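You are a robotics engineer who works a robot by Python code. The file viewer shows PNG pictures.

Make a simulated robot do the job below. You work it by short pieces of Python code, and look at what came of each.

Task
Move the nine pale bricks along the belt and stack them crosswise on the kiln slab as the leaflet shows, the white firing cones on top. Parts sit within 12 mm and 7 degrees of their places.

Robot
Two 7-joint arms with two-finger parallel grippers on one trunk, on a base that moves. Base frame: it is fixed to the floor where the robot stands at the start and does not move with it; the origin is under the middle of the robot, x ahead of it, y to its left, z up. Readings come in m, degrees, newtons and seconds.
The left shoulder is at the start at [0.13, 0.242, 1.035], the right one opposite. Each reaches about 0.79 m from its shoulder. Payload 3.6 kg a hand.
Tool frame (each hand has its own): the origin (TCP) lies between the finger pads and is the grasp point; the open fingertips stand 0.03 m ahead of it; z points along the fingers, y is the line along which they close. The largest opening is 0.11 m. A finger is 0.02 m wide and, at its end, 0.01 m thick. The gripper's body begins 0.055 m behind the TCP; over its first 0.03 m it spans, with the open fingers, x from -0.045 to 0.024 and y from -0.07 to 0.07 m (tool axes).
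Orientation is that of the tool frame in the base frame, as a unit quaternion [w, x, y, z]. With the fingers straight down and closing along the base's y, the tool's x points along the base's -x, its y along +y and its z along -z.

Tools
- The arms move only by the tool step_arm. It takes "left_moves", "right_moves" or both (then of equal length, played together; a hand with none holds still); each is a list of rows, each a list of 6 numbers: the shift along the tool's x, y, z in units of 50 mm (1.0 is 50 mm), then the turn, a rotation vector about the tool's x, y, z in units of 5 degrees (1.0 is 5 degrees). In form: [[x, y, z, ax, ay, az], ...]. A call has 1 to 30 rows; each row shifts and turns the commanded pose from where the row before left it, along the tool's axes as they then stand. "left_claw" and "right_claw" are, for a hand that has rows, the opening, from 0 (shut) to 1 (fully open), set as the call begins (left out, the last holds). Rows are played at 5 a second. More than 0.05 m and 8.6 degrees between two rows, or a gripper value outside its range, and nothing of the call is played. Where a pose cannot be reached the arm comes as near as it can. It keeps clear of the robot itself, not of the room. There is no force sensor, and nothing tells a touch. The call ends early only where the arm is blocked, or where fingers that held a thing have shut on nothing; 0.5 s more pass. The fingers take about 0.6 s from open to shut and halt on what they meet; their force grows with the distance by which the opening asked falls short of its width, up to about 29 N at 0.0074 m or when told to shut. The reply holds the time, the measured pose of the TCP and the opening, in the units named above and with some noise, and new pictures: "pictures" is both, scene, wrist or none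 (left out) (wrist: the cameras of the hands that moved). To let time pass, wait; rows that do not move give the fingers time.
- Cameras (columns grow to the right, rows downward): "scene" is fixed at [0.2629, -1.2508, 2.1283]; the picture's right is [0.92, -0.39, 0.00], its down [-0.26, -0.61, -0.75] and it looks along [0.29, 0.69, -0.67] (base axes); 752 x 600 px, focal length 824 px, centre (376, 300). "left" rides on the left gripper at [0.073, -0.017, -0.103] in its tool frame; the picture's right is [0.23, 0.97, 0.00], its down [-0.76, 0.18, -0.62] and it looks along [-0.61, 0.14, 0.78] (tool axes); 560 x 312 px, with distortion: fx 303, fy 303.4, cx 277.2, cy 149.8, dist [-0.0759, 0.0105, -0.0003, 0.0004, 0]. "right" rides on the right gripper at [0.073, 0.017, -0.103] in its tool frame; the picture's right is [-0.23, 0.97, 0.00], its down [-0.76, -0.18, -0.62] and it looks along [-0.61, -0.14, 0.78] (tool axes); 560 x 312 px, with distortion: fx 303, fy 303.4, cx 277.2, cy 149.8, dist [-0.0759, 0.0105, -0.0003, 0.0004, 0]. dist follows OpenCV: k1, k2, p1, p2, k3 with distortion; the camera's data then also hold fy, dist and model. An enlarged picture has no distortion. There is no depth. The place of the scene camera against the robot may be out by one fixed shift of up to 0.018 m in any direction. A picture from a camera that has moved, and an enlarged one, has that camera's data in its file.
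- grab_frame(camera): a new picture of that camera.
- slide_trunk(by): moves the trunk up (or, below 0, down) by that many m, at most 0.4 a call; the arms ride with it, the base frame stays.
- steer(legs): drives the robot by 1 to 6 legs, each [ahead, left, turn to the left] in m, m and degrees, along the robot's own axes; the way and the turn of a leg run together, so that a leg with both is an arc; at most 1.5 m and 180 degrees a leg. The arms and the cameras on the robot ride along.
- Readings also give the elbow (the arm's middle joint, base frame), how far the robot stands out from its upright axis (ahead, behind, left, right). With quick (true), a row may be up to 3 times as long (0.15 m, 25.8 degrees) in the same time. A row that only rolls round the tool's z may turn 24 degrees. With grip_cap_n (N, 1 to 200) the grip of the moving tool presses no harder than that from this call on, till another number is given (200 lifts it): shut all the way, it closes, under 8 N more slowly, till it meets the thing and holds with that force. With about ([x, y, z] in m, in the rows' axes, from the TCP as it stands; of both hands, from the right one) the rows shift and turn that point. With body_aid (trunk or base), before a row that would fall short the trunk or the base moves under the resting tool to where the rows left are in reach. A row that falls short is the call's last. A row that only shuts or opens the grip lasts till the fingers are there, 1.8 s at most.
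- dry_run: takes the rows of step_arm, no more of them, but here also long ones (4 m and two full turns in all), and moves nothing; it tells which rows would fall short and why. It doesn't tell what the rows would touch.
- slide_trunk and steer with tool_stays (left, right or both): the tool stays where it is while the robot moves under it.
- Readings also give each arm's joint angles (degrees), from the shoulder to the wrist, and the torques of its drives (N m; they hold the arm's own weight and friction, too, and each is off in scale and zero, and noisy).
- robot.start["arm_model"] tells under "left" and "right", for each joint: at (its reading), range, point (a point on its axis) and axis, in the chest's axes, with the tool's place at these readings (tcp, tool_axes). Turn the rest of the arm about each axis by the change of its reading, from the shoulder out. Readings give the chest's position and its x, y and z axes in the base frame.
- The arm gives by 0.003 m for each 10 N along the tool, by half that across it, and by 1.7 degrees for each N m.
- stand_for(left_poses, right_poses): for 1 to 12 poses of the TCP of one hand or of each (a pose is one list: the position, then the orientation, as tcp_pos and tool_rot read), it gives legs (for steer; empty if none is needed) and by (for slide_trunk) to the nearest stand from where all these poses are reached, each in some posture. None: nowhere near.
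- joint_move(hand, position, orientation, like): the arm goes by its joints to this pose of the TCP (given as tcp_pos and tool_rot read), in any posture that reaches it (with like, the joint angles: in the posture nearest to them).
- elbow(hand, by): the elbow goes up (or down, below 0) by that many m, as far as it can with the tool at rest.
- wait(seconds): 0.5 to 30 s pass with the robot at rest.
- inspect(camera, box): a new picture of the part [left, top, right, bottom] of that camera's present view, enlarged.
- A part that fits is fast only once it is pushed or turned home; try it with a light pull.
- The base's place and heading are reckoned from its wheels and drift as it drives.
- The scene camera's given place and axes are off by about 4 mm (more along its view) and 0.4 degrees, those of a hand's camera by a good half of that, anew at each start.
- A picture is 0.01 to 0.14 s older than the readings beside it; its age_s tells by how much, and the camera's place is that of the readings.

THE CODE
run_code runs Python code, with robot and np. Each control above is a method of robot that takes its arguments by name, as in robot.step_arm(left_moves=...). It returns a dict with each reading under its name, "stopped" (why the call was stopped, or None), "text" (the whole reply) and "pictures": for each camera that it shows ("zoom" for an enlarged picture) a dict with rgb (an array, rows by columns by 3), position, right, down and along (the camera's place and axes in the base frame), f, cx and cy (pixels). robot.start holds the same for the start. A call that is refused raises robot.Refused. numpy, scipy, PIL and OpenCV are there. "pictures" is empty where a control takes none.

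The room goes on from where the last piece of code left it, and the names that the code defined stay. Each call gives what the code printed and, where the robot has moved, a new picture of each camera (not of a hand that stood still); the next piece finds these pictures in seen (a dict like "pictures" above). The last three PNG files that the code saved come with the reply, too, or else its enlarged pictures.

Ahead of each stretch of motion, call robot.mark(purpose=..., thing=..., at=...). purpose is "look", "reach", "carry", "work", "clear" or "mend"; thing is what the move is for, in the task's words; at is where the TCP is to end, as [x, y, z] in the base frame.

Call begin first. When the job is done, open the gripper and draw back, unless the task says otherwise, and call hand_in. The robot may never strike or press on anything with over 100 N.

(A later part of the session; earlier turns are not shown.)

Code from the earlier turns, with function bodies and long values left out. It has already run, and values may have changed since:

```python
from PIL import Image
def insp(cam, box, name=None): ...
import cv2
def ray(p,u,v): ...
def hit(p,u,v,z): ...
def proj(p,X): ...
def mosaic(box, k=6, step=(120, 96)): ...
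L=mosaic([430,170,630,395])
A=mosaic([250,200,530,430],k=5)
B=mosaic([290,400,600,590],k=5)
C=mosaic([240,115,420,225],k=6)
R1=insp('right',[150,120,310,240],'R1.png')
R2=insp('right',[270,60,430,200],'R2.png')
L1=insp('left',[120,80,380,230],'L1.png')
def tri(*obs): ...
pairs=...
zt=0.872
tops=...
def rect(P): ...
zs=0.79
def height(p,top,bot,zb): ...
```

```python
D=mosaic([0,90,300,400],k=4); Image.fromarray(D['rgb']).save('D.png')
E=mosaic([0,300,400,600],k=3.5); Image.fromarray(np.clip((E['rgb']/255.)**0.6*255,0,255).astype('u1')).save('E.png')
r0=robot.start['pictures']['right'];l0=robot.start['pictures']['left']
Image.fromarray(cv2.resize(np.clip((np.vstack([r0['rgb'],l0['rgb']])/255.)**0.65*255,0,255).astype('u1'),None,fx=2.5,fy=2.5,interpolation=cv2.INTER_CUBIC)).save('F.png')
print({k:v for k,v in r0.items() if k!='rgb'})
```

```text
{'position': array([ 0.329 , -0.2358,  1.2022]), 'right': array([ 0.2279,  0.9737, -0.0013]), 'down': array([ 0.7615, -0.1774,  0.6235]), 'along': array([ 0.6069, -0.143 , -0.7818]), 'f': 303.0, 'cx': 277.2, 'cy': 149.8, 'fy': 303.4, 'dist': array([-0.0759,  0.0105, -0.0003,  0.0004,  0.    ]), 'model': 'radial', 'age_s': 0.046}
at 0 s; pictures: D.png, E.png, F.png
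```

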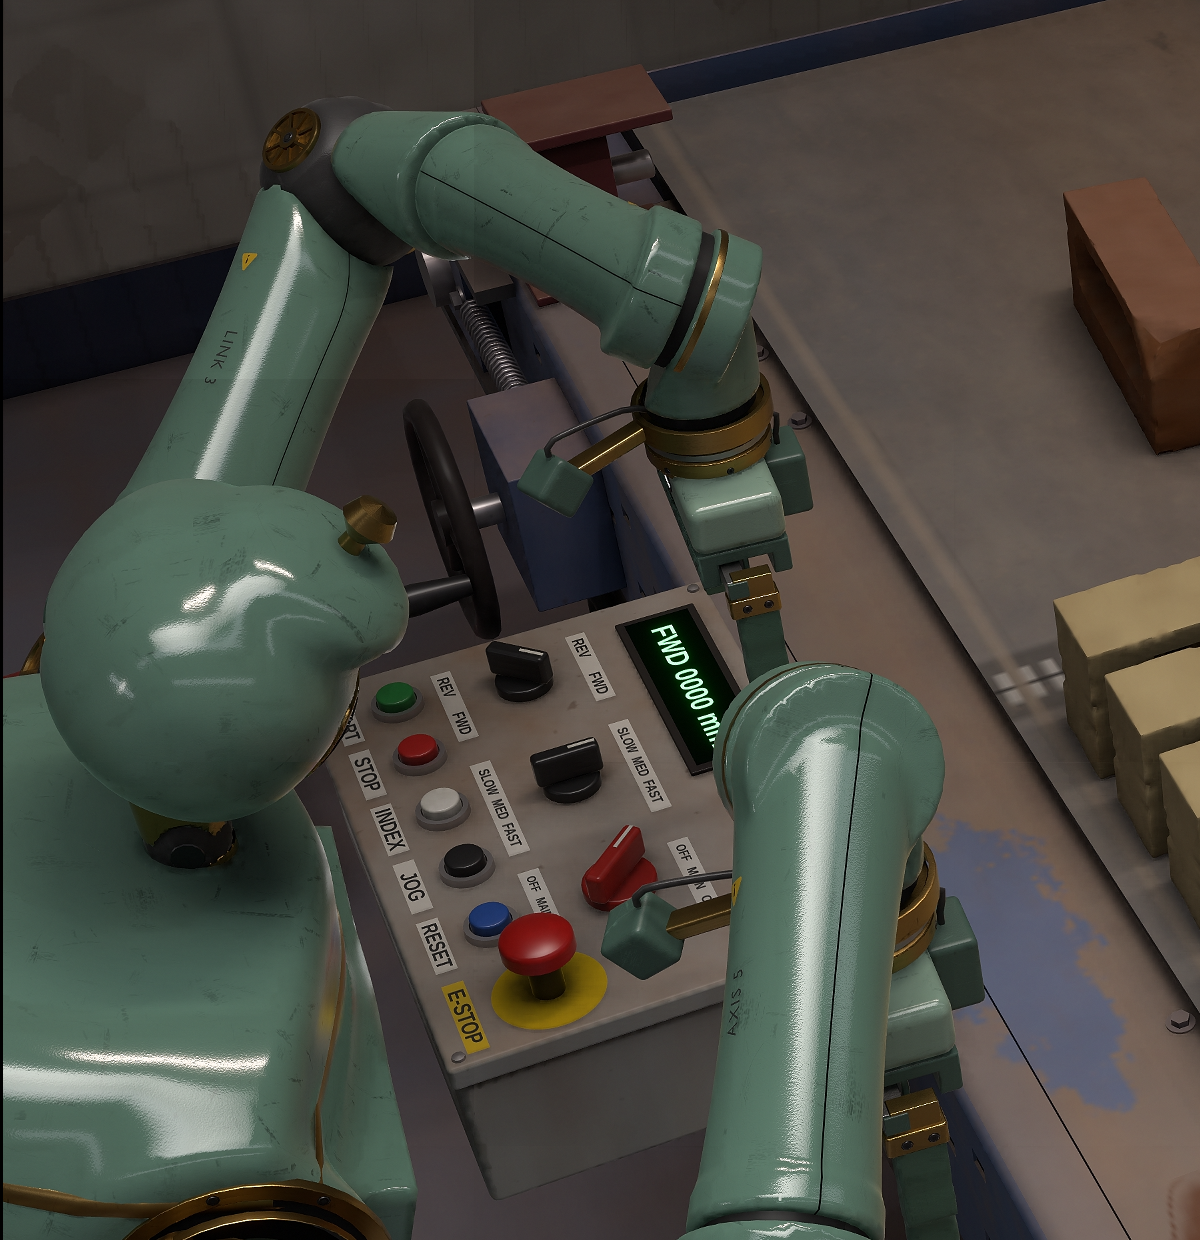

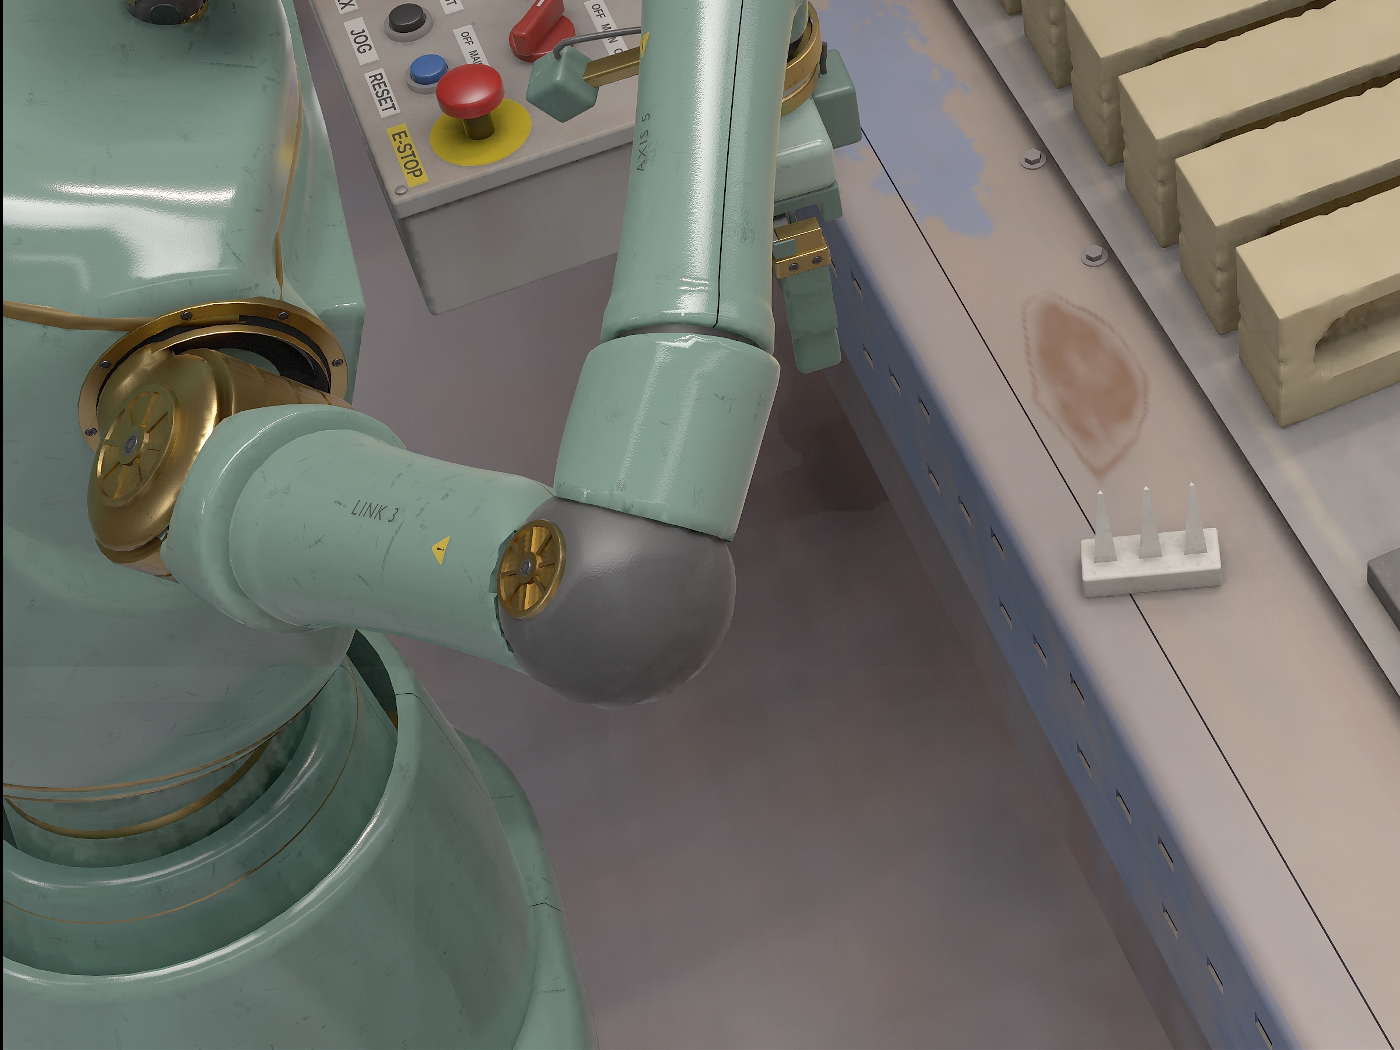

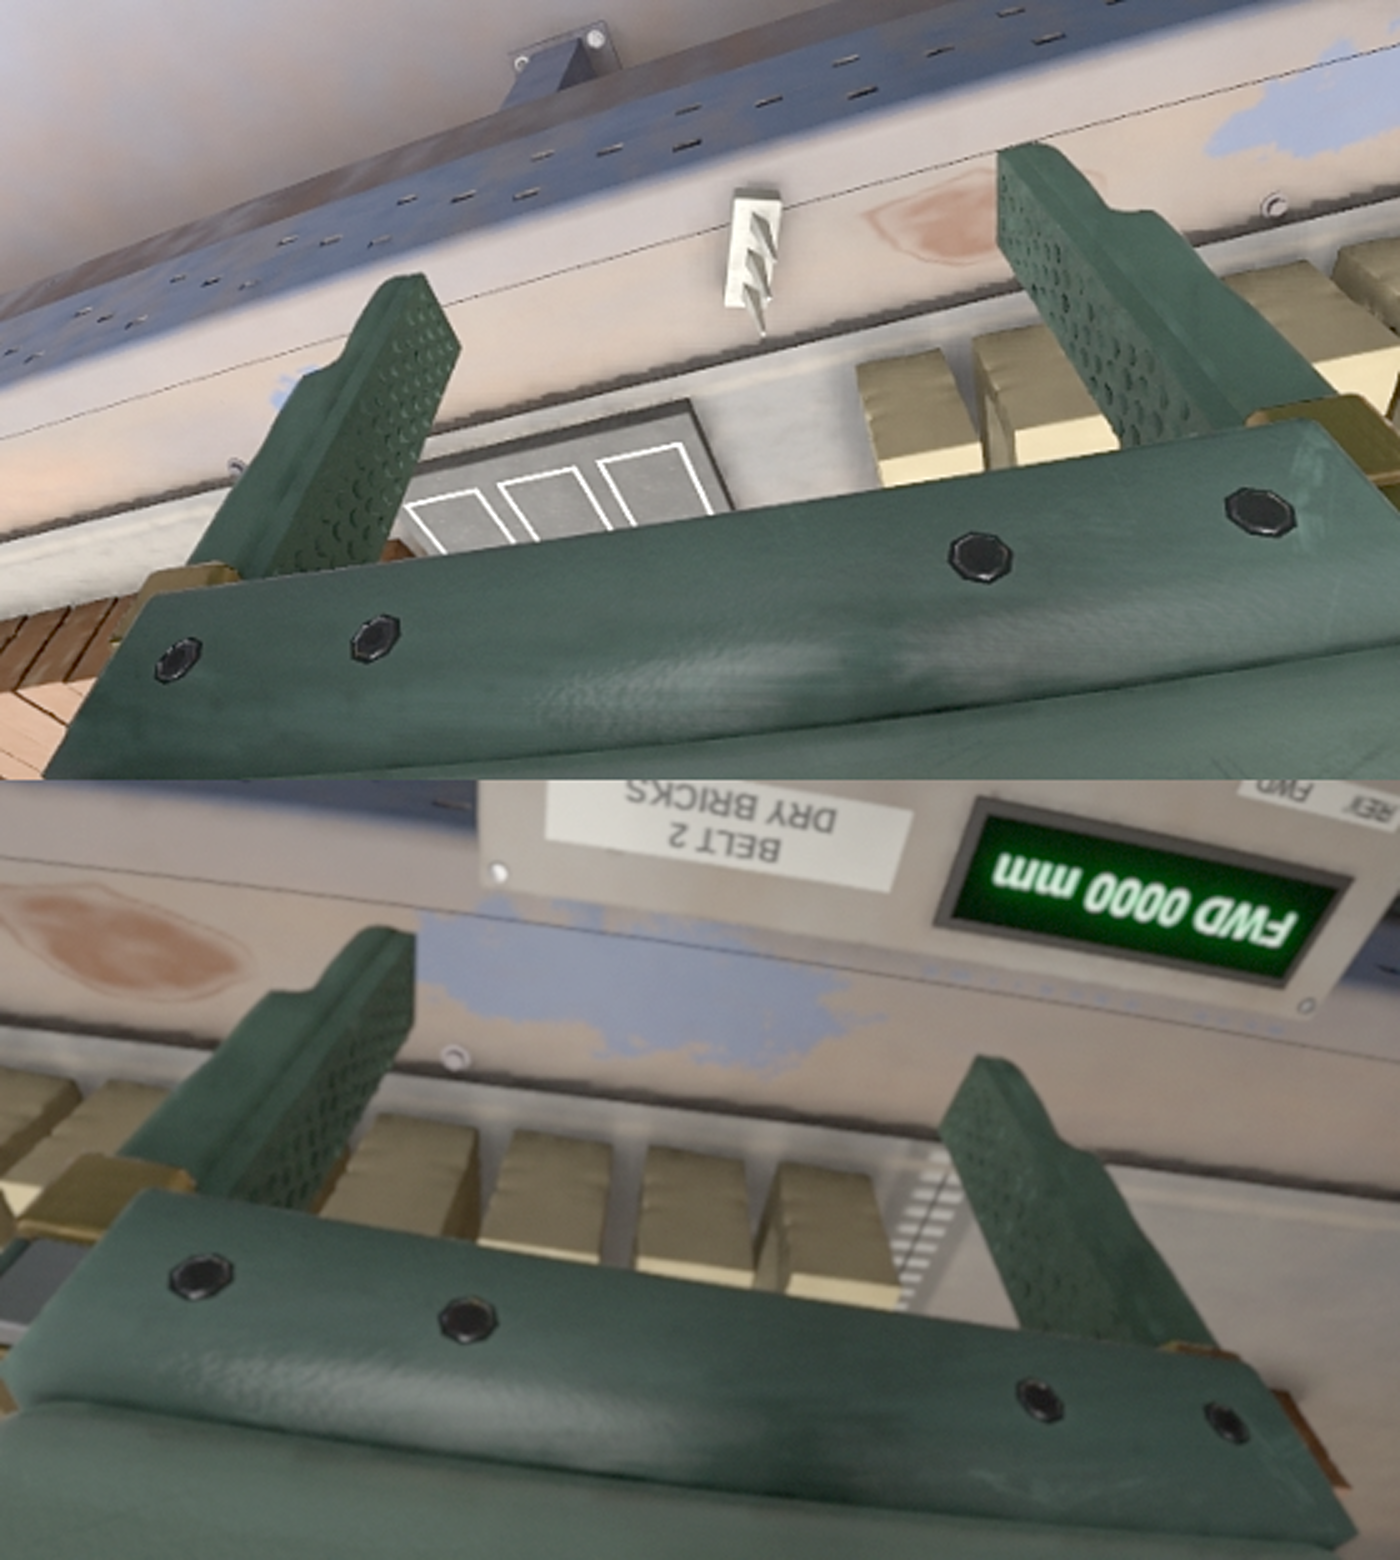

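```python
from scipy.spatial.transform import Rotation as Rot
def q2R(q): return Rot.from_quat([q[1],q[2],q[3],q[0]]).as_matrix()
def R2q(R): q=Rot.from_matrix(R).as_quat(); return [q[3],q[0],q[1],q[2]]
st=robot.start
def toolcam(p,r,h):
    R=q2R(r[h+'_tool_rot']);t=np.array(r[h+'_tcp_pos'])
    q=dict(p);q['position']=R.T@(p['position']-t)
    for k in('right','down','along'):q[k]=R.T@p[k]
    return q
tc=toolcam(r0,st,'right');print(tc['position'],tc['right'],tc['down'],tc['along'])
def hitx(p,u,v,x,ax=0):
    o,d=ray(p,u,v);return o+d*(x-o[ax])/d[ax]
for q in [(998,151),(1040,142),(1062,152),(1110,209),(1155,212),(1228,283),(1340,395),(1360,394),(1250,412),(1240,428)]:
    print(q,hitx(tc,q[0]/2.5,q[1]/2.5,0.01))
print('far',hitx(tc,997/2.5,243/2.5,-0.01),hitx(tc,461/2.5,345/2.5,-0.01))
for q in [(424,273),(397,277),(378,290),(335,363),(303,376),(262,440),(188,562),(255,575)]:
    print(q,hitx(tc,q[0]/2.5,q[1]/2.5,0.01))
lp=lambda u,v:(l0,u/2.5,(v-780)/2.5)
print('panel screw',tri((D,693,589),lp(1306,1006)),tri((D,615,626),lp(1355,877)),tri((D,692,773),lp(977,797)))
for z in (0.78,0.8,0.82,0.85,0.88): print(z,hit(D,453,1078,z),hit(*lp(482,888),z),hit(D,697,584,z))
print('edge',hit(B,0,255,.755),hit(B,362,948,.755))
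print('leg',hit(r0,596/2.5,38/2.5,0),hit(r0,521/2.5,62/2.5,0))
print('wheel',[hit(D,480,512,z) for z in(.65,.7,.75)],[hit(D,408,600,z) for z in(.65,.7,.75)])
```

```text
[ 0.0731  0.015  -0.1023] [-0.226   0.9742 -0.0011] [-0.7606 -0.1771 -0.6247] [-0.6087 -0.1402  0.7809]
(998, 151) [0.01   0.0567 0.0269]
(1040, 142) [0.01   0.0643 0.0271]
(1062, 152) [0.01   0.0662 0.0217]
(1110, 209) [0.01   0.0652 0.0003]
(1155, 212) [ 0.01    0.0705 -0.0028]
(1228, 283) [ 0.01    0.0705 -0.0225]
(1340, 395) [ 0.01    0.0706 -0.0447]
(1360, 394) [ 0.01    0.0725 -0.045 ]
(1250, 412) [ 0.01    0.0609 -0.0448]
(1240, 428) [ 0.01    0.0588 -0.0467]
far [-0.01    0.0572  0.0282] [-0.01   -0.0558  0.0292]
(424, 273) [ 0.01   -0.0543  0.0264]
(397, 277) [ 0.01   -0.0605  0.0273]
(378, 290) [ 0.01   -0.0634  0.0235]
(335, 363) [ 0.01   -0.0633 -0.    ]
(303, 376) [ 0.01   -0.0688 -0.0021]
(262, 440) [ 0.01   -0.0691 -0.0181]
(188, 562) [ 0.01   -0.069  -0.0418]
(255, 575) [ 0.01   -0.0563 -0.0457]
panel screw (array([0.4277, 0.4309, 0.8986]), array([0.0063, 0.0028, 0.0046])) (array([0.3809, 0.4363, 0.8783]), array([0.0125, 0.0001, 0.0013])) (array([0.3948, 0.2897, 0.8708]), array([0.0111, 0.0005, 0.0017]))
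0.78 [0.2155 0.187  0.78  ] [0.5079 0.1096 0.78  ] [0.4435 0.5926 0.78  ]
0.8 [0.2162 0.1656 0.8   ] [0.4999 0.1136 0.8   ] [0.4408 0.5652 0.8   ]
0.82 [0.2169 0.1443 0.82  ] [0.492  0.1175 0.82  ] [0.4381 0.5379 0.82  ]
0.85 [0.2179 0.1123 0.85  ] [0.48   0.1234 0.85  ] [0.4341 0.4969 0.85  ]
0.88 [0.219  0.0803 0.88  ] [0.4681 0.1292 0.88  ] [0.4301 0.4559 0.88  ]
edge [ 0.5096 -0.1957  0.755 ] [ 0.5325 -0.5414  0.755 ]
leg [ 0.5936 -0.4505  0.    ] [ 0.6002 -0.5743  0.    ]
wheel [array([0.3285, 0.9229, 0.65  ]), array([0.3263, 0.8494, 0.7   ]), array([0.3241, 0.7759, 0.75  ])] [array([0.2611, 0.8328, 0.65  ]), array([0.2611, 0.7623, 0.7   ]), array([0.2612, 0.6918, 0.75  ])]
at 0 s; pictures: none, as the robot has not moved
```

```python
def Rdown(yaw,pitch=0):
    # yaw: heading of the brick's long axis (tool -x); pitch>0: fingers lean toward that heading
    return Rot.from_euler('z',yaw,degrees=True).as_matrix()@Rot.from_euler('y',-pitch,degrees=True).as_matrix()@np.diag([-1.,1,-1])
def pose(p,yaw,pitch=0): return [float(x) for x in list(p)+R2q(Rdown(yaw,pitch))]
BR={1:(0.7829,-0.1594,4.8),2:(0.7755,-0.0759,4.8),3:(0.7683,0.0078,4.8),4:(0.7613,0.091,4.8),5:(0.7539,0.175,4.8),6:(0.7472,0.2588,4.8),7:(0.7393,0.3422,4.8),8:(0.965,-0.1254,109.1),9:(0.9747,0.6147,119.5)}
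def sf(**k):
    try: r=robot.stand_for(**k); return r['text'] if r else r
    except robot.Refused as e: return 'REF '+str(e)
print(sf(right_poses=[pose([.829,-.445,.89],4.8)]))
print(sf(right_poses=[pose([.829,-.445,.89],4.8),pose([.7829,-.1594,.872],4.8),pose([.829,-.445,1.2],4.8)]))
print(sf(left_poses=[pose([.829,-.445,.89],4.8),pose([.7393,.3422,.872],4.8)]))
print(sf(right_poses=[pose([.829,-.445,.89],4.8),pose([.7393,.3422,.872],4.8)]))
print(sf(left_poses=[pose([.9747,.6147,.872],-60.5)]))
print(sf(left_poses=[pose([.9747,.6147,.872],119.5)]))
print(sf(right_poses=[pose([.9747,.6147,.872],119.5)]))
print(sf(right_poses=[pose([.9747,.6147,.872],-60.5)]))
print(sf(left_poses=[pose([.965,-.1254,.872],-70.9)]))
```

```text
legs: [[0.225, -0.15, 0.0]]
by: 0.0
legs: [[0.3, -0.075, 0.0], [0.0, 0.0, 15.0]]
by: 0.1
legs: [[0.3, -0.225, 0.0], [0.0, 0.0, -30.0]]
by: 0.0
legs: [[0.3, -0.075, 0.0], [0.0, 0.0, 60.0]]
by: 0.1
legs: [[0.225, 0.675, 0.0], [0.0, 0.0, -60.0]]
by: 0.1
legs: [[0.225, 0.675, 0.0], [0.0, 0.0, -60.0]]
by: 0.1
legs: [[0.225, 0.6, 0.0], [0.0, 0.0, 60.0]]
by: 0.0
legs: [[0.225, 0.6, 0.0], [0.0, 0.0, 60.0]]
by: 0.0
legs: [[0.3, -0.075, 0.0], [0.0, 0.0, -30.0]]
by: 0.0
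at 0 s; pictures: scene
```

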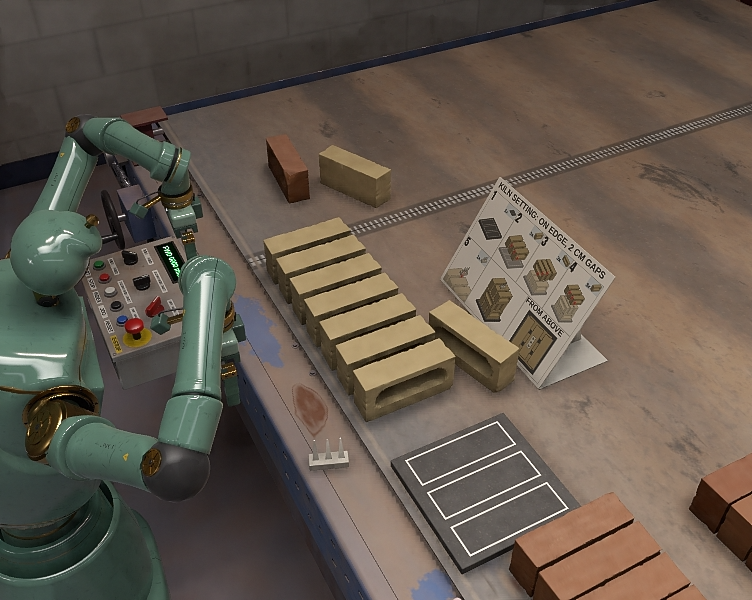

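```python
for x in (1.05,1.1,1.15,1.2,1.3,1.5):
    print(x,sf(right_poses=[pose([x,-.445,.89],4.8)]).replace('\n',' '))
for y in (0.0,0.1,0.2,0.3,0.4,0.5,0.6,0.7,0.8,0.9,1.0,1.1):
    print(y,sf(left_poses=[pose([0.975,y,.872],-60.5)]).replace('\n',' '),'|',sf(left_poses=[pose([1.05,y,.872],-60.5)]).replace('\n',' '))
G=mosaic([70,95,220,290],k=6); Image.fromarray(np.clip((G['rgb']/255.)**0.55*255,0,255).astype('u1')).save('G.png')
```

```text
1.05 legs: [[0.3, -0.375, 0.0], [0.0, 0.0, 60.0]] by: 0.0
1.1 legs: [[0.3, -0.375, 0.0], [0.0, 0.0, 60.0]] by: 0.0
1.15 legs: None by: None
1.2 legs: None by: None
1.3 legs: None by: None
1.5 legs: None by: None
0.0 legs: [[0.3, -0.075, 0.0], [0.0, 0.0, -30.0]] by: 0.0 | legs: [[0.3, -0.075, 0.0], [0.0, 0.0, -60.0]] by: 0.0
0.1 legs: [[0.3, -0.075, 0.0], [0.0, 0.0, -15.0]] by: 0.0 | legs: [[0.3, -0.075, 0.0], [0.0, 0.0, -30.0]] by: 0.0
0.2 legs: [[0.3, -0.075, 0.0], [0.0, 0.0, -30.0]] by: 0.0 | legs: [[0.3, -0.075, 0.0], [0.0, 0.0, -30.0]] by: 0.0
0.3 legs: [[0.3, -0.075, 0.0], [0.0, 0.0, -30.0]] by: 0.0 | legs: [[0.3, -0.075, 0.0], [0.0, 0.0, -30.0]] by: 0.0
0.4 legs: [[0.3, -0.075, 0.0], [0.0, 0.0, -15.0]] by: 0.0 | legs: None by: None
0.5 legs: [[0.225, 0.675, 0.0], [0.0, 0.0, -90.0]] by: 0.1 | legs: None by: None
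0.6 legs: [[0.225, 0.675, 0.0], [0.0, 0.0, -60.0]] by: 0.1 | legs: None by: None
0.7 legs: [[0.225, 0.675, 0.0], [0.0, 0.0, -60.0]] by: 0.1 | legs: None by: None
0.8 legs: [[0.225, 0.675, 0.0], [0.0, 0.0, -60.0]] by: 0.1 | legs: None by: None
0.9 legs: [[0.225, 0.675, 0.0], [0.0, 0.0, -60.0]] by: 0.1 | legs: None by: None
1.0 legs: None by: None | legs: None by: None
1.1 legs: None by: None | legs: None by: None
at 0 s; pictures: scene, G.png
```

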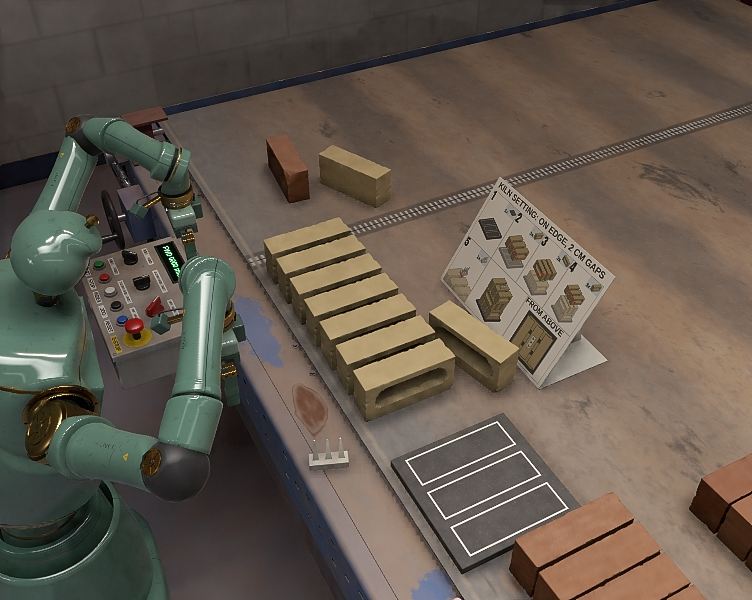

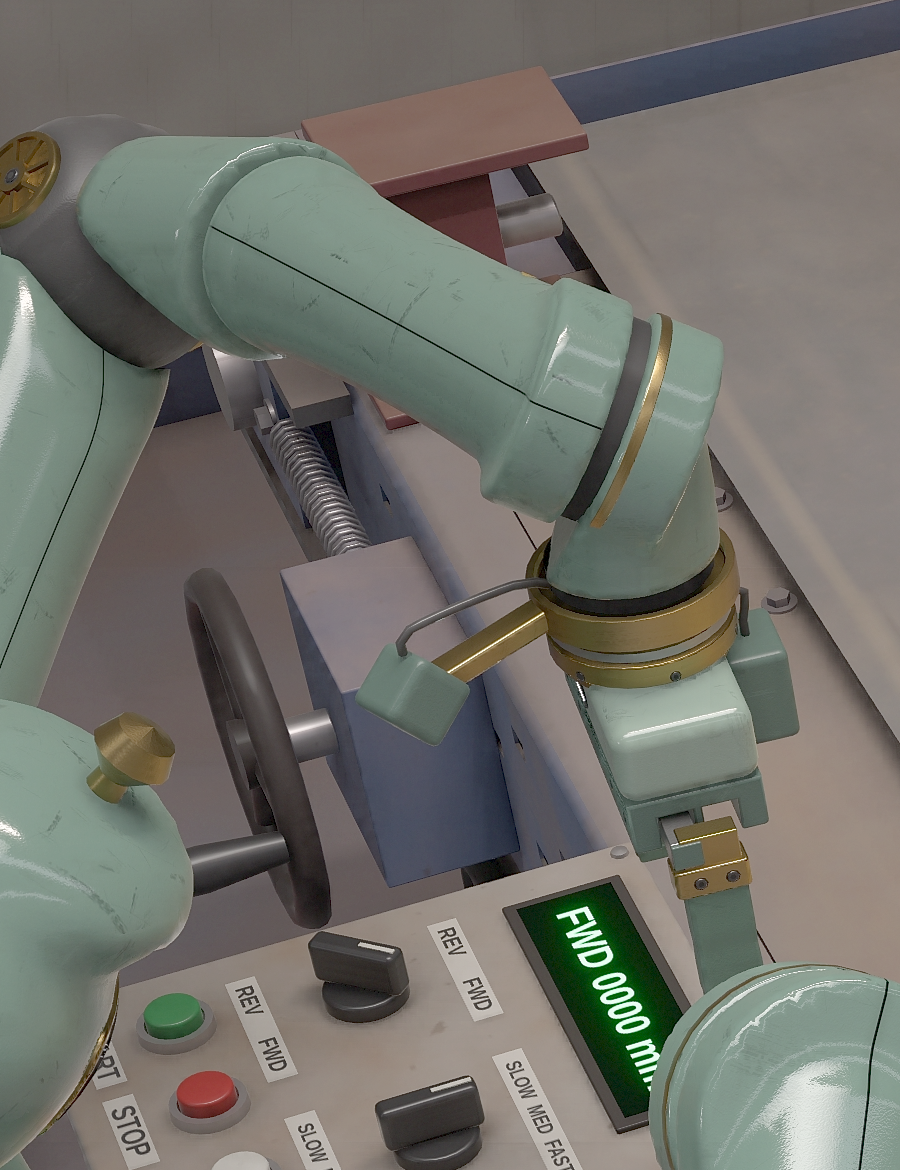

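```python
from scipy.optimize import least_squares
AM=robot.start['arm_model']
def rod(a,t):
    K=np.array([[0,-a[2],a[1]],[a[2],0,-a[0]],[-a[1],a[0],0]]);return np.eye(3)+np.sin(t)*K+(1-np.cos(t))*K@K
MM={h:dict(at=np.radians(m['at']),P=np.array(m['point']),A=np.array(m['axis'])/np.linalg.norm(m['axis'],axis=1)[:,None],tcp=np.array(m['tcp']),R=np.array(m['tool_axes']).T,lo=np.radians(np.array(m['range'])[:,0]),hi=np.radians(np.array(m['range'])[:,1])) for h,m in AM.items()}
def fk(h,q):
    m=MM[h];R=np.eye(3);t=np.zeros(3);Ps=[];As=[]
    for i in range(7):
        Ps.append(R@m['P'][i]+t);As.append(R@m['A'][i])
        Ri=rod(m['A'][i],q[i]-m['at'][i]);t=t+R@(m['P'][i]-Ri@m['P'][i]);R=R@Ri
    p=R@m['tcp']+t;Ps=np.array(Ps);As=np.array(As)
    J=np.vstack([np.cross(As,p-Ps).T,As.T])
    return p,R@m['R'],J,Ps
Rc0=np.array(st['chest axes']).T;pc0=np.array(st['chest position'])
p,R,J,Ps=fk('left',MM['left']['at']);print(Rc0@p+pc0,Rc0@R,Ps@Rc0.T+pc0)
def ik(h,p,R,q0,it=60,center=0.0):
    m=MM[h];q=q0.copy();mid=(m['lo']+m['hi'])/2;hw=(m['hi']-m['lo'])/2
    for _ in range(it):
        pp,RR,J,_P=fk(h,q);e=np.r_[p-pp,0.3*Rot.from_matrix(R@RR.T).as_rotvec()];J=J.copy();J[3:]*=0.3
        if np.linalg.norm(e)<2e-4 and (center==0 or _>4):break
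        Jp=J.T@np.linalg.inv(J@J.T+1e-4*np.eye(6))
        dq=Jp@e
        if center and _<it-10: dq+=(np.eye(7)-Jp@J)@(-center*((q-mid)/hw)**5)
        s=np.abs(dq).max()
        if s>0.3:dq*=0.3/s
        q=np.clip(q+dq,m['lo'],m['hi'])
    return q,np.linalg.norm(e)
def Rz(d): return Rot.from_euler('z',d,degrees=True).as_matrix()
for x,y in((-1.0,0),(-1.2,0),(-1.3,-0.5),(-1.3,0.5),(-1.6,0)):
    print(x,y,sf(right_poses=[pose([x,y,1.0],180)]).replace('\n',' '))
for z in (0.6,0.7,1.0,1.2,1.4):
    print(z,[ (x,sf(left_poses=[pose([x,0.242,z],0)]).replace('\n',' ')) for x in (0.6,0.65,0.7)])
```

```text
[0.4332 0.1972 1.0432] [[-1.     -0.0014  0.    ]
 [-0.0014  1.      0.    ]
 [ 0.     -0.0001 -1.    ]] [[0.1291 0.1734 1.0352]
 [0.1291 0.2414 1.0352]
 [0.1747 0.3102 1.0794]
 [0.301  0.4514 1.192 ]
 [0.358  0.3772 1.2165]
 [0.4333 0.1972 1.2331]
 [0.4332 0.1972 1.1782]]
-1.0 0 legs: [[-0.45, 0.225, 0.0], [0.0, 0.0, -30.0]] by: 0.2
-1.2 0 legs: [[-0.45, 0.075, 0.0], [0.0, 0.0, -90.0]] by: 0.1
-1.3 -0.5 legs: [[-0.9, -0.375, 0.0]] by: 0.2
-1.3 0.5 legs: [[-1.2, 1.2, 0.0]] by: 0.2
-1.6 0 legs: [[-1.2, -0.375, 0.0], [0.0, 0.0, -90.0]] by: 0.2
0.6 [(0.6, 'legs: [] by: -0.1'), (0.65, 'legs: [] by: -0.1'), (0.7, 'legs: [[0.0, 0.0, -30.0]] by: -0.1')]
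0.7 [(0.6, 'legs: [] by: -0.1'), (0.65, 'legs: [] by: -0.1'), (0.7, 'legs: [[0.075, -0.075, 0.0], [0.0, 0.0, -15.0]] by: 0.0')]
1.0 [(0.6, 'legs: [[0.0, 0.0, -15.0]] by: 0.0'), (0.65, 'legs: [[0.075, -0.075, 0.0]] by: 0.0'), (0.7, 'legs: [[0.075, -0.075, 0.0], [0.0, 0.0, -15.0]] by: 0.0')]
1.2 [(0.6, 'legs: [[0.15, -0.075, 0.0]] by: 0.1'), (0.65, 'legs: [[0.15, 0.0, 0.0]] by: 0.2'), (0.7, 'legs: [[0.225, -0.075, 0.0]] by: 0.1')]
1.4 [(0.6, 'legs: [[0.225, -0.075, 0.0]] by: 0.2'), (0.65, 'legs: [[0.225, -0.075, 0.0]] by: 0.3'), (0.7, 'legs: [[0.225, -0.075, 0.0]] by: 0.4')]
at 0 s; pictures: scene
```

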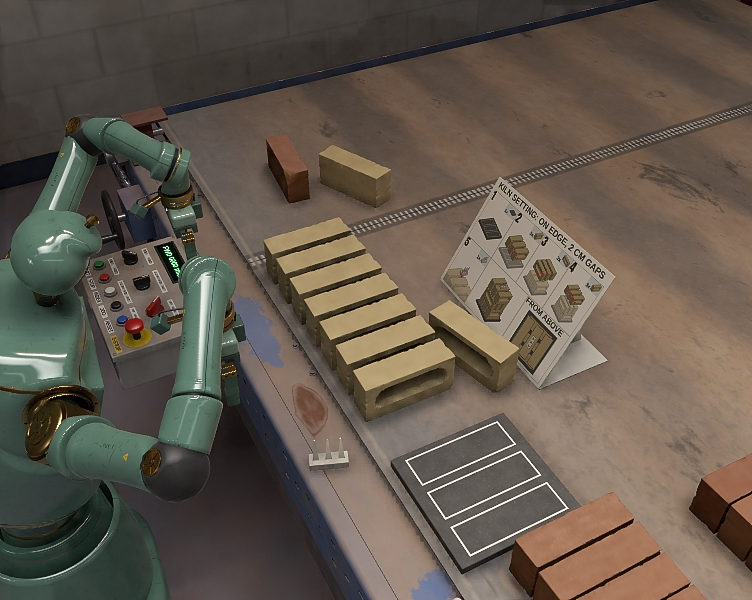

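```python
def row_between(p0,R0,p1,R1):
    return [float(x) for x in np.r_[R0.T@(np.array(p1)-p0)/0.05,np.degrees(Rot.from_matrix(R0.T@R1).as_rotvec())/5]]
p0=np.array(st['left_tcp_pos']);R0=q2R(st['left_tool_rot'])
for tgt in ([0.6,0.242,1.0],[0.65,0.242,1.0],[0.7,0.242,1.0],[0.72,0.242,0.9],[0.55,0.242,1.15]):
    r=robot.dry_run(left_moves=[row_between(p0,R0,tgt,Rdown(0))])
    q,e=ik('left',Rc0.T@(tgt-pc0),Rc0.T@Rdown(0),MM['left']['at'],200,0.1)
    print(tgt,r['text'].replace('\n',' | '),np.degrees(q).round(),round(e,4))
print(r.keys())
for x,y in((-0.3,0.3),(-0.525,0.3),(-0.525,0),(-0.525,-0.3),(-0.3,-0.6),(-0.3,0.675),(0,-0.75),(-0.525,-0.6)):
    print(x,y,sf(left_poses=[pose([x+0.1,y+0.72,.85],60),pose([x+0.6,y+0.24,.85],0)],right_poses=[pose([x+0.1,y-0.72,.85],-60),pose([x-0.25,y-0.5,.8],-90)]).replace('\n',' '))
```

```text
[0.6, 0.242, 1.0] every row is in reach [ 132.   38. -100.   81.  150. -122.   84.] 0.0
[0.65, 0.242, 1.0] every row is in reach [ 129.   30.  -99.   63.  149. -124.   76.] 0.0001
[0.7, 0.242, 1.0] every row is in reach [ 124.   16.  -95.   34.  145. -130.   65.] 0.0001
[0.72, 0.242, 0.9] every row is in reach [ 114.   15.  -92.   32.  132. -116.   55.] 0.0001
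[0.55, 0.242, 1.15] left hand would fall short: row 1 (row 1: joint 5 at its end (1 is at the shoulder); short by 0.152 m and 1.0 degrees; another posture of the arm reaches the last pose; with body_aid the robot looks for a place from which the rows are in reach) [ 159.   32. -116.   71.  164. -137.   88.] 0.0994
dict_keys(['stopped', 'text', 'left hand would fall short', 'pictures'])
-0.3 0.3 legs: [[-0.3, 0.3, 0.0]] by: 0.0
-0.525 0.3 legs: [[-0.45, 0.3, 0.0]] by: 0.1
-0.525 0 legs: [[-0.45, 0.0, 0.0]] by: 0.1
-0.525 -0.3 legs: [[-0.525, -0.3, 0.0]] by: 0.0
-0.3 -0.6 legs: [[-0.3, -0.6, 0.0]] by: 0.0
-0.3 0.675 legs: [[-0.3, 0.675, 0.0]] by: 0.0
0 -0.75 legs: [[0.0, -0.75, 0.0]] by: 0.0
-0.525 -0.6 legs: [[-0.525, -0.6, 0.0]] by: 0.0
at 0 s; pictures: scene
```

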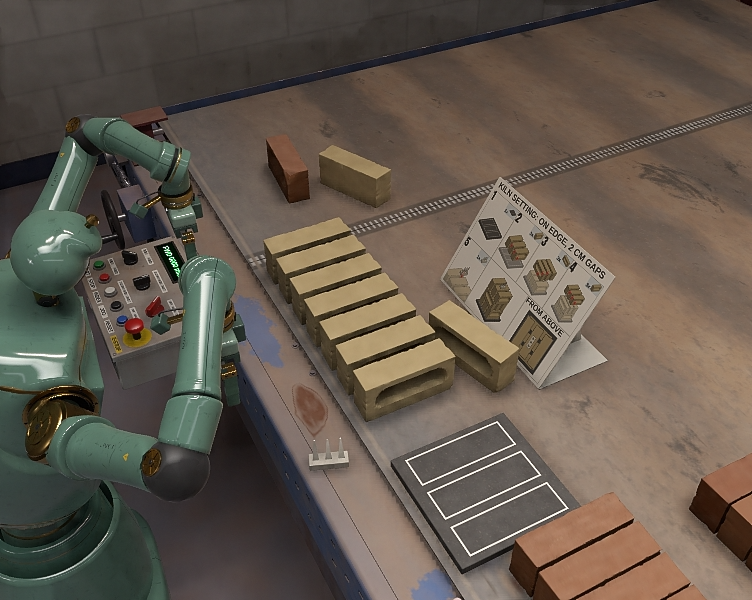

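```python
import time
SC=np.array([0.8292,-0.4451]);SY=4.78;U=Rz(SY)[:2,0];V=Rz(SY)[:2,1];PITCH=0.0866
def chest(bx,by,hd,zs,bow=0):
    Rb=Rz(hd)@Rot.from_euler('y',bow,degrees=True).as_matrix()
    return np.array([bx,by,zs])+Rz(hd)@np.array([0.359*np.sin(np.radians(bow)),0,0]),Rb
keys=[]
for k in(1,4,7):
    for z in(.872,1.0):keys.append((f'b{k}',[*BR[k][:2],z],4.8))
keys+=[('b8',[*BR[8][:2],.872],-70.9),('b8',[*BR[8][:2],1.02],-70.9),('L1',[*(SC-V*PITCH),.889],4.8),('L1',[*(SC-V*PITCH),1.0],4.8),('L2',[*(SC+U*PITCH),.988],-85.2),('L2',[*(SC+U*PITCH),1.06],-85.2),('L2',[*(SC-U*PITCH),1.06],-85.2),('L3',[*(SC-V*PITCH),1.14],4.8),('L3',[*(SC+V*PITCH),1.14],4.8),('cone',[.5745,-.255,.79],-16.5),('coneT',[*SC,1.2],-175.2)]
def evalstand(h,bx,by,hd,zs,bow=0,keys=keys,verbose=False):
    pc,Rc=chest(bx,by,hd,zs,bow);m=MM[h];worst=1e9;wn=None
    for n,p,yaw in keys:
        q,e=ik(h,Rc.T@(p-pc),Rc.T@Rdown(yaw),np.radians([100,40,-80,80,110,-100,0]) if h=='left' else m['at'],60,0.15)
        mg=np.degrees(np.minimum(q-m['lo'],m['hi']-q)).min() if e<1e-3 else -e*1000
        if verbose:print(n,np.round(p,3),yaw,np.degrees(q).round(),round(e,4),(Rc@fk(h,q)[3][3]+pc).round(2))
        if mg<worst:worst=mg;wn=n
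    return round(worst,1),wn
t=time.time()
for hd in(-40,-60):
  for by in(-0.25,-0.32,-0.39):
    print(hd,by,[evalstand('left',0.27,by,hd,zs) for zs in(1.14,1.19,1.24)])
print(time.time()-t)
evalstand('left',0.27,-0.3,-55,1.22,verbose=True)
```

```text
-40 -0.25 [(np.float64(-43.2), 'L3'), (np.float64(-21.5), 'L3'), (np.float64(-21.4), 'L1')]
-40 -0.32 [(np.float64(-11.5), 'cone'), (np.float64(6.3), 'cone'), (np.float64(15.1), 'cone')]
-40 -0.39 [(np.float64(-54.7), 'cone'), (np.float64(-49.7), 'b7'), (np.float64(-81.7), 'b7')]
-60 -0.25 [(np.float64(-79.1), 'b4'), (np.float64(-81.0), 'b4'), (np.float64(-22.3), 'b7')]
-60 -0.32 [(np.float64(-112.5), 'cone'), (np.float64(-110.0), 'b4'), (np.float64(-35.3), 'b4')]
-60 -0.39 [(np.float64(-123.0), 'cone'), (np.float64(-109.8), 'b4'), (np.float64(-88.3), 'b7')]
1.2321195602416992
b1 [ 0.783 -0.159  0.872] 4.8 [  78.  109. -115.  122.   91.  -68.   96.] 0.0 [0.68 0.06 1.22]
b1 [ 0.783 -0.159  1.   ] 4.8 [  99.  120. -102.  130.  119. -109.  106.] 0.0001 [0.64 0.09 1.19]
b4 [0.761 0.091 0.872] 4.8 [  92.  144. -119.  103.  102.  -75.   42.] 0.0001 [0.51 0.13 1.2 ]
b4 [0.761 0.091 1.   ] 4.8 [ 75. 147. -98. 111. 121. -84.  43.] 0.0192 [0.5  0.13 1.28]
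b7 [0.739 0.342 0.872] 4.8 [ 117.  130. -101.   18.  103.  -92.  -22.] 0.0002 [0.6  0.1  1.13]
b7 [0.739 0.342 1.   ] 4.8 [ 111.  136.  -69.   42.   96. -125.    2.] 0.0001 [0.56 0.12 1.15]
b8 [ 0.965 -0.125  0.872] -70.9 [  72.   92. -105.   74.  120.  -69.  -18.] 0.0001 [ 0.74 -0.01  1.21]
b8 [ 0.965 -0.125  1.02 ] -70.9 [  92.  101.  -93.   83.  124. -107.    1.] 0.0001 [0.72 0.03 1.22]
L1 [ 0.836 -0.531  0.889] 4.8 [ 79.  44. -99.  71. 112. -85. 113.] 0.0001 [ 0.78 -0.26  1.17]
L1 [ 0.836 -0.531  1.   ] 4.8 [  94.   47. -102.   78.  125.  -98.  120.] 0.0 [ 0.78 -0.25  1.23]
L2 [ 0.915 -0.438  0.988] -85.2 [  85.   60.  -90.   76.  121. -103.   17.] 0.0 [ 0.79 -0.18  1.2 ]
L2 [ 0.915 -0.438  1.06 ] -85.2 [  94.   60.  -91.   76.  129. -114.   23.] 0.0 [ 0.79 -0.18  1.23]
L2 [ 0.743 -0.452  1.06 ] -85.2 [ 101.   62.  -97.  112.  130. -109.   55.] 0.0 [ 0.79 -0.17  1.25]
L3 [ 0.836 -0.531  1.14 ] 4.8 [ 113.   44. -108.   74.  144. -114.  125.] 0.0001 [ 0.77 -0.25  1.31]
L3 [ 0.822 -0.359  1.14 ] 4.8 [ 127.   76. -113.  107.  146. -125.  134.] 0.0001 [ 0.77 -0.08  1.27]
cone [ 0.574 -0.255  0.79 ] -16.5 [  48.   70. -114.  138.   50.  -77.  147.] 0.0001 [ 0.76 -0.09  1.12]
coneT [ 0.829 -0.445  1.2  ] -175.2 [ 112.   58.  -90.   88.  155. -140.  -35.] 0.0002 [ 0.78 -0.18  1.29]
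at 0 s; pictures: none, as the robot has not moved
```

```python
res=[]
for bx in(0.25,0.28):
 for hd in(-20,-28,-36,-44):
  for by in(-0.27,-0.3,-0.33,-0.36,-0.39):
    for zs in(1.19,1.22,1.25,1.28):
        res.append((*evalstand('left',bx,by,hd,zs),bx,by,hd,zs))
for r in sorted(res,reverse=True)[:14]:print(r)
for b in ((0.17,0.67,-60),(0.2,0.67,-45),(0.2,0.67,-60),(0.17,0.67,-75)):
    print(b);evalstand('left',*b,1.23,keys=[('b9',[*BR[9][:2],z],y) for z in(.872,1.05) for y in(119.5,-60.5)],verbose=True)
```

```text
(np.float64(16.6), 'b7', 0.25, -0.3, -44, 1.25)
(np.float64(15.7), 'cone', 0.25, -0.27, -44, 1.22)
(np.float64(14.5), 'cone', 0.28, -0.3, -36, 1.22)
(np.float64(13.2), 'b4', 0.28, -0.3, -44, 1.28)
(np.float64(12.9), 'cone', 0.25, -0.3, -44, 1.22)
(np.float64(11.8), 'cone', 0.28, -0.33, -36, 1.22)
(np.float64(11.8), 'b7', 0.28, -0.27, -44, 1.28)
(np.float64(11.7), 'b7', 0.28, -0.27, -44, 1.22)
(np.float64(11.7), 'b4', 0.28, -0.3, -44, 1.25)
(np.float64(11.5), 'b7', 0.28, -0.27, -44, 1.25)
(np.float64(10.8), 'cone', 0.25, -0.27, -44, 1.19)
(np.float64(10.5), 'b7', 0.28, -0.3, -36, 1.25)
(np.float64(10.1), 'cone', 0.28, -0.3, -44, 1.22)
(np.float64(9.5), 'cone', 0.28, -0.3, -36, 1.19)
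(0.17, 0.67, -60)
b9 [0.975 0.615 0.872] 119.5 [  54.   50.  -31.   26.   83.  -98. -172.] 0.1148 [0.68 0.73 1.13]
b9 [0.975 0.615 0.872] -60.5 [ 62.  51. -58.  20. 101. -92.  -7.] 0.0295 [0.68 0.72 1.14]
b9 [0.975 0.615 1.05 ] 119.5 [  84.   50.  -45.   15.   89. -118. -172.] 0.0563 [0.69 0.7  1.23]
b9 [0.975 0.615 1.05 ] -60.5 [  86.   50.  -55.   13.   96. -116.   -1.] 0.0037 [0.69 0.7  1.23]
(0.2, 0.67, -45)
b9 [0.975 0.615 0.872] 119.5 [  72.   26.  -52.    4.   82.  -89. -172.] 0.0944 [0.67 0.71 1.16]
b9 [0.975 0.615 0.872] -60.5 [ 73.  25. -65.   2.  95. -88. -14.] 0.0466 [0.66 0.7  1.16]
b9 [0.975 0.615 1.05 ] 119.5 [  91.   26.  -39.    2.   72. -109. -172.] 0.0506 [0.67 0.71 1.26]
b9 [0.975 0.615 1.05 ] -60.5 [  85.   32.  -45.   20.   86. -119.    6.] 0.0287 [0.69 0.74 1.22]
(0.2, 0.67, -60)
b9 [0.975 0.615 0.872] 119.5 [  59.   49.  -43.   20.   90.  -94. -172.] 0.0783 [0.71 0.71 1.13]
b9 [0.975 0.615 0.872] -60.5 [ 62.  49. -57.  17. 101. -91.  -9.] 0.0001 [0.71 0.71 1.14]
b9 [0.975 0.615 1.05 ] 119.5 [  78.   64.  -62.   44.  115. -121. -161.] 0.0001 [0.73 0.77 1.21]
b9 [0.975 0.615 1.05 ] -60.5 [  91.   65.  -89.   44.  125. -112.   15.] 0.0001 [0.73 0.77 1.23]
(0.17, 0.67, -75)
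b9 [0.975 0.615 0.872] 119.5 [  31.   66.  -18.   25.   95.  -94. -172.] 0.0933 [0.71 0.7  1.13]
b9 [0.975 0.615 0.872] -60.5 [ 56.  72. -93.  25. 141. -79. -16.] 0.0002 [0.71 0.69 1.16]
b9 [0.975 0.615 1.05 ] 119.5 [  81.   87.  -77.   46.  124. -113. -169.] 0.0002 [0.72 0.75 1.23]
b9 [0.975 0.615 1.05 ] -60.5 [  94.   87.  -92.   46.  125. -112.   10.] 0.0 [0.72 0.75 1.23]
at 0 s; pictures: none, as the robot has not moved
```

```python
def gam(im,g=0.6): return np.clip((im/255.)**g*255,0,255).astype('u1')
FL=insp('left',[90,45,210,115]);FR=insp('left',[340,95,460,165])
Image.fromarray(cv2.resize(gam(np.vstack([FL['rgb'],FR['rgb']])),None,fx=2,fy=2,interpolation=cv2.INTER_CUBIC)).save('F.png')
G1=insp('scene',[150,190,220,265]);G2=insp('scene',[195,335,265,410])
def draw(p,pts,im=None,col=(255,0,0),s=1):
    im=(p['rgb'] if im is None else im).copy()
    for u,v in proj(p,pts): cv2.drawMarker(im,(int(round(u*s)),int(round(v*s))),col,cv2.MARKER_CROSS,9,1)
    return im
def toolpts(r,h,pts): return np.array(pts)@q2R(r[h+'_tool_rot']).T+r[h+'_tcp_pos']
fp=[[sx*.01,-.064,.03] for sx in(-1,1)]+[[sx*.01,-.0698,-.002] for sx in(-1,1)]+[[sx*.01,-.0698,-.045] for sx in(-1,1)]
Image.fromarray(np.hstack([draw(G1,toolpts(st,'left',fp),gam(G1['rgb'])),draw(G2,toolpts(st,'right',fp),gam(G2['rgb']))])).save('G.png')
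REF=mosaic([230,110,752,600],k=3)
```

```text
at 0 s; pictures: F.png, G.png
```

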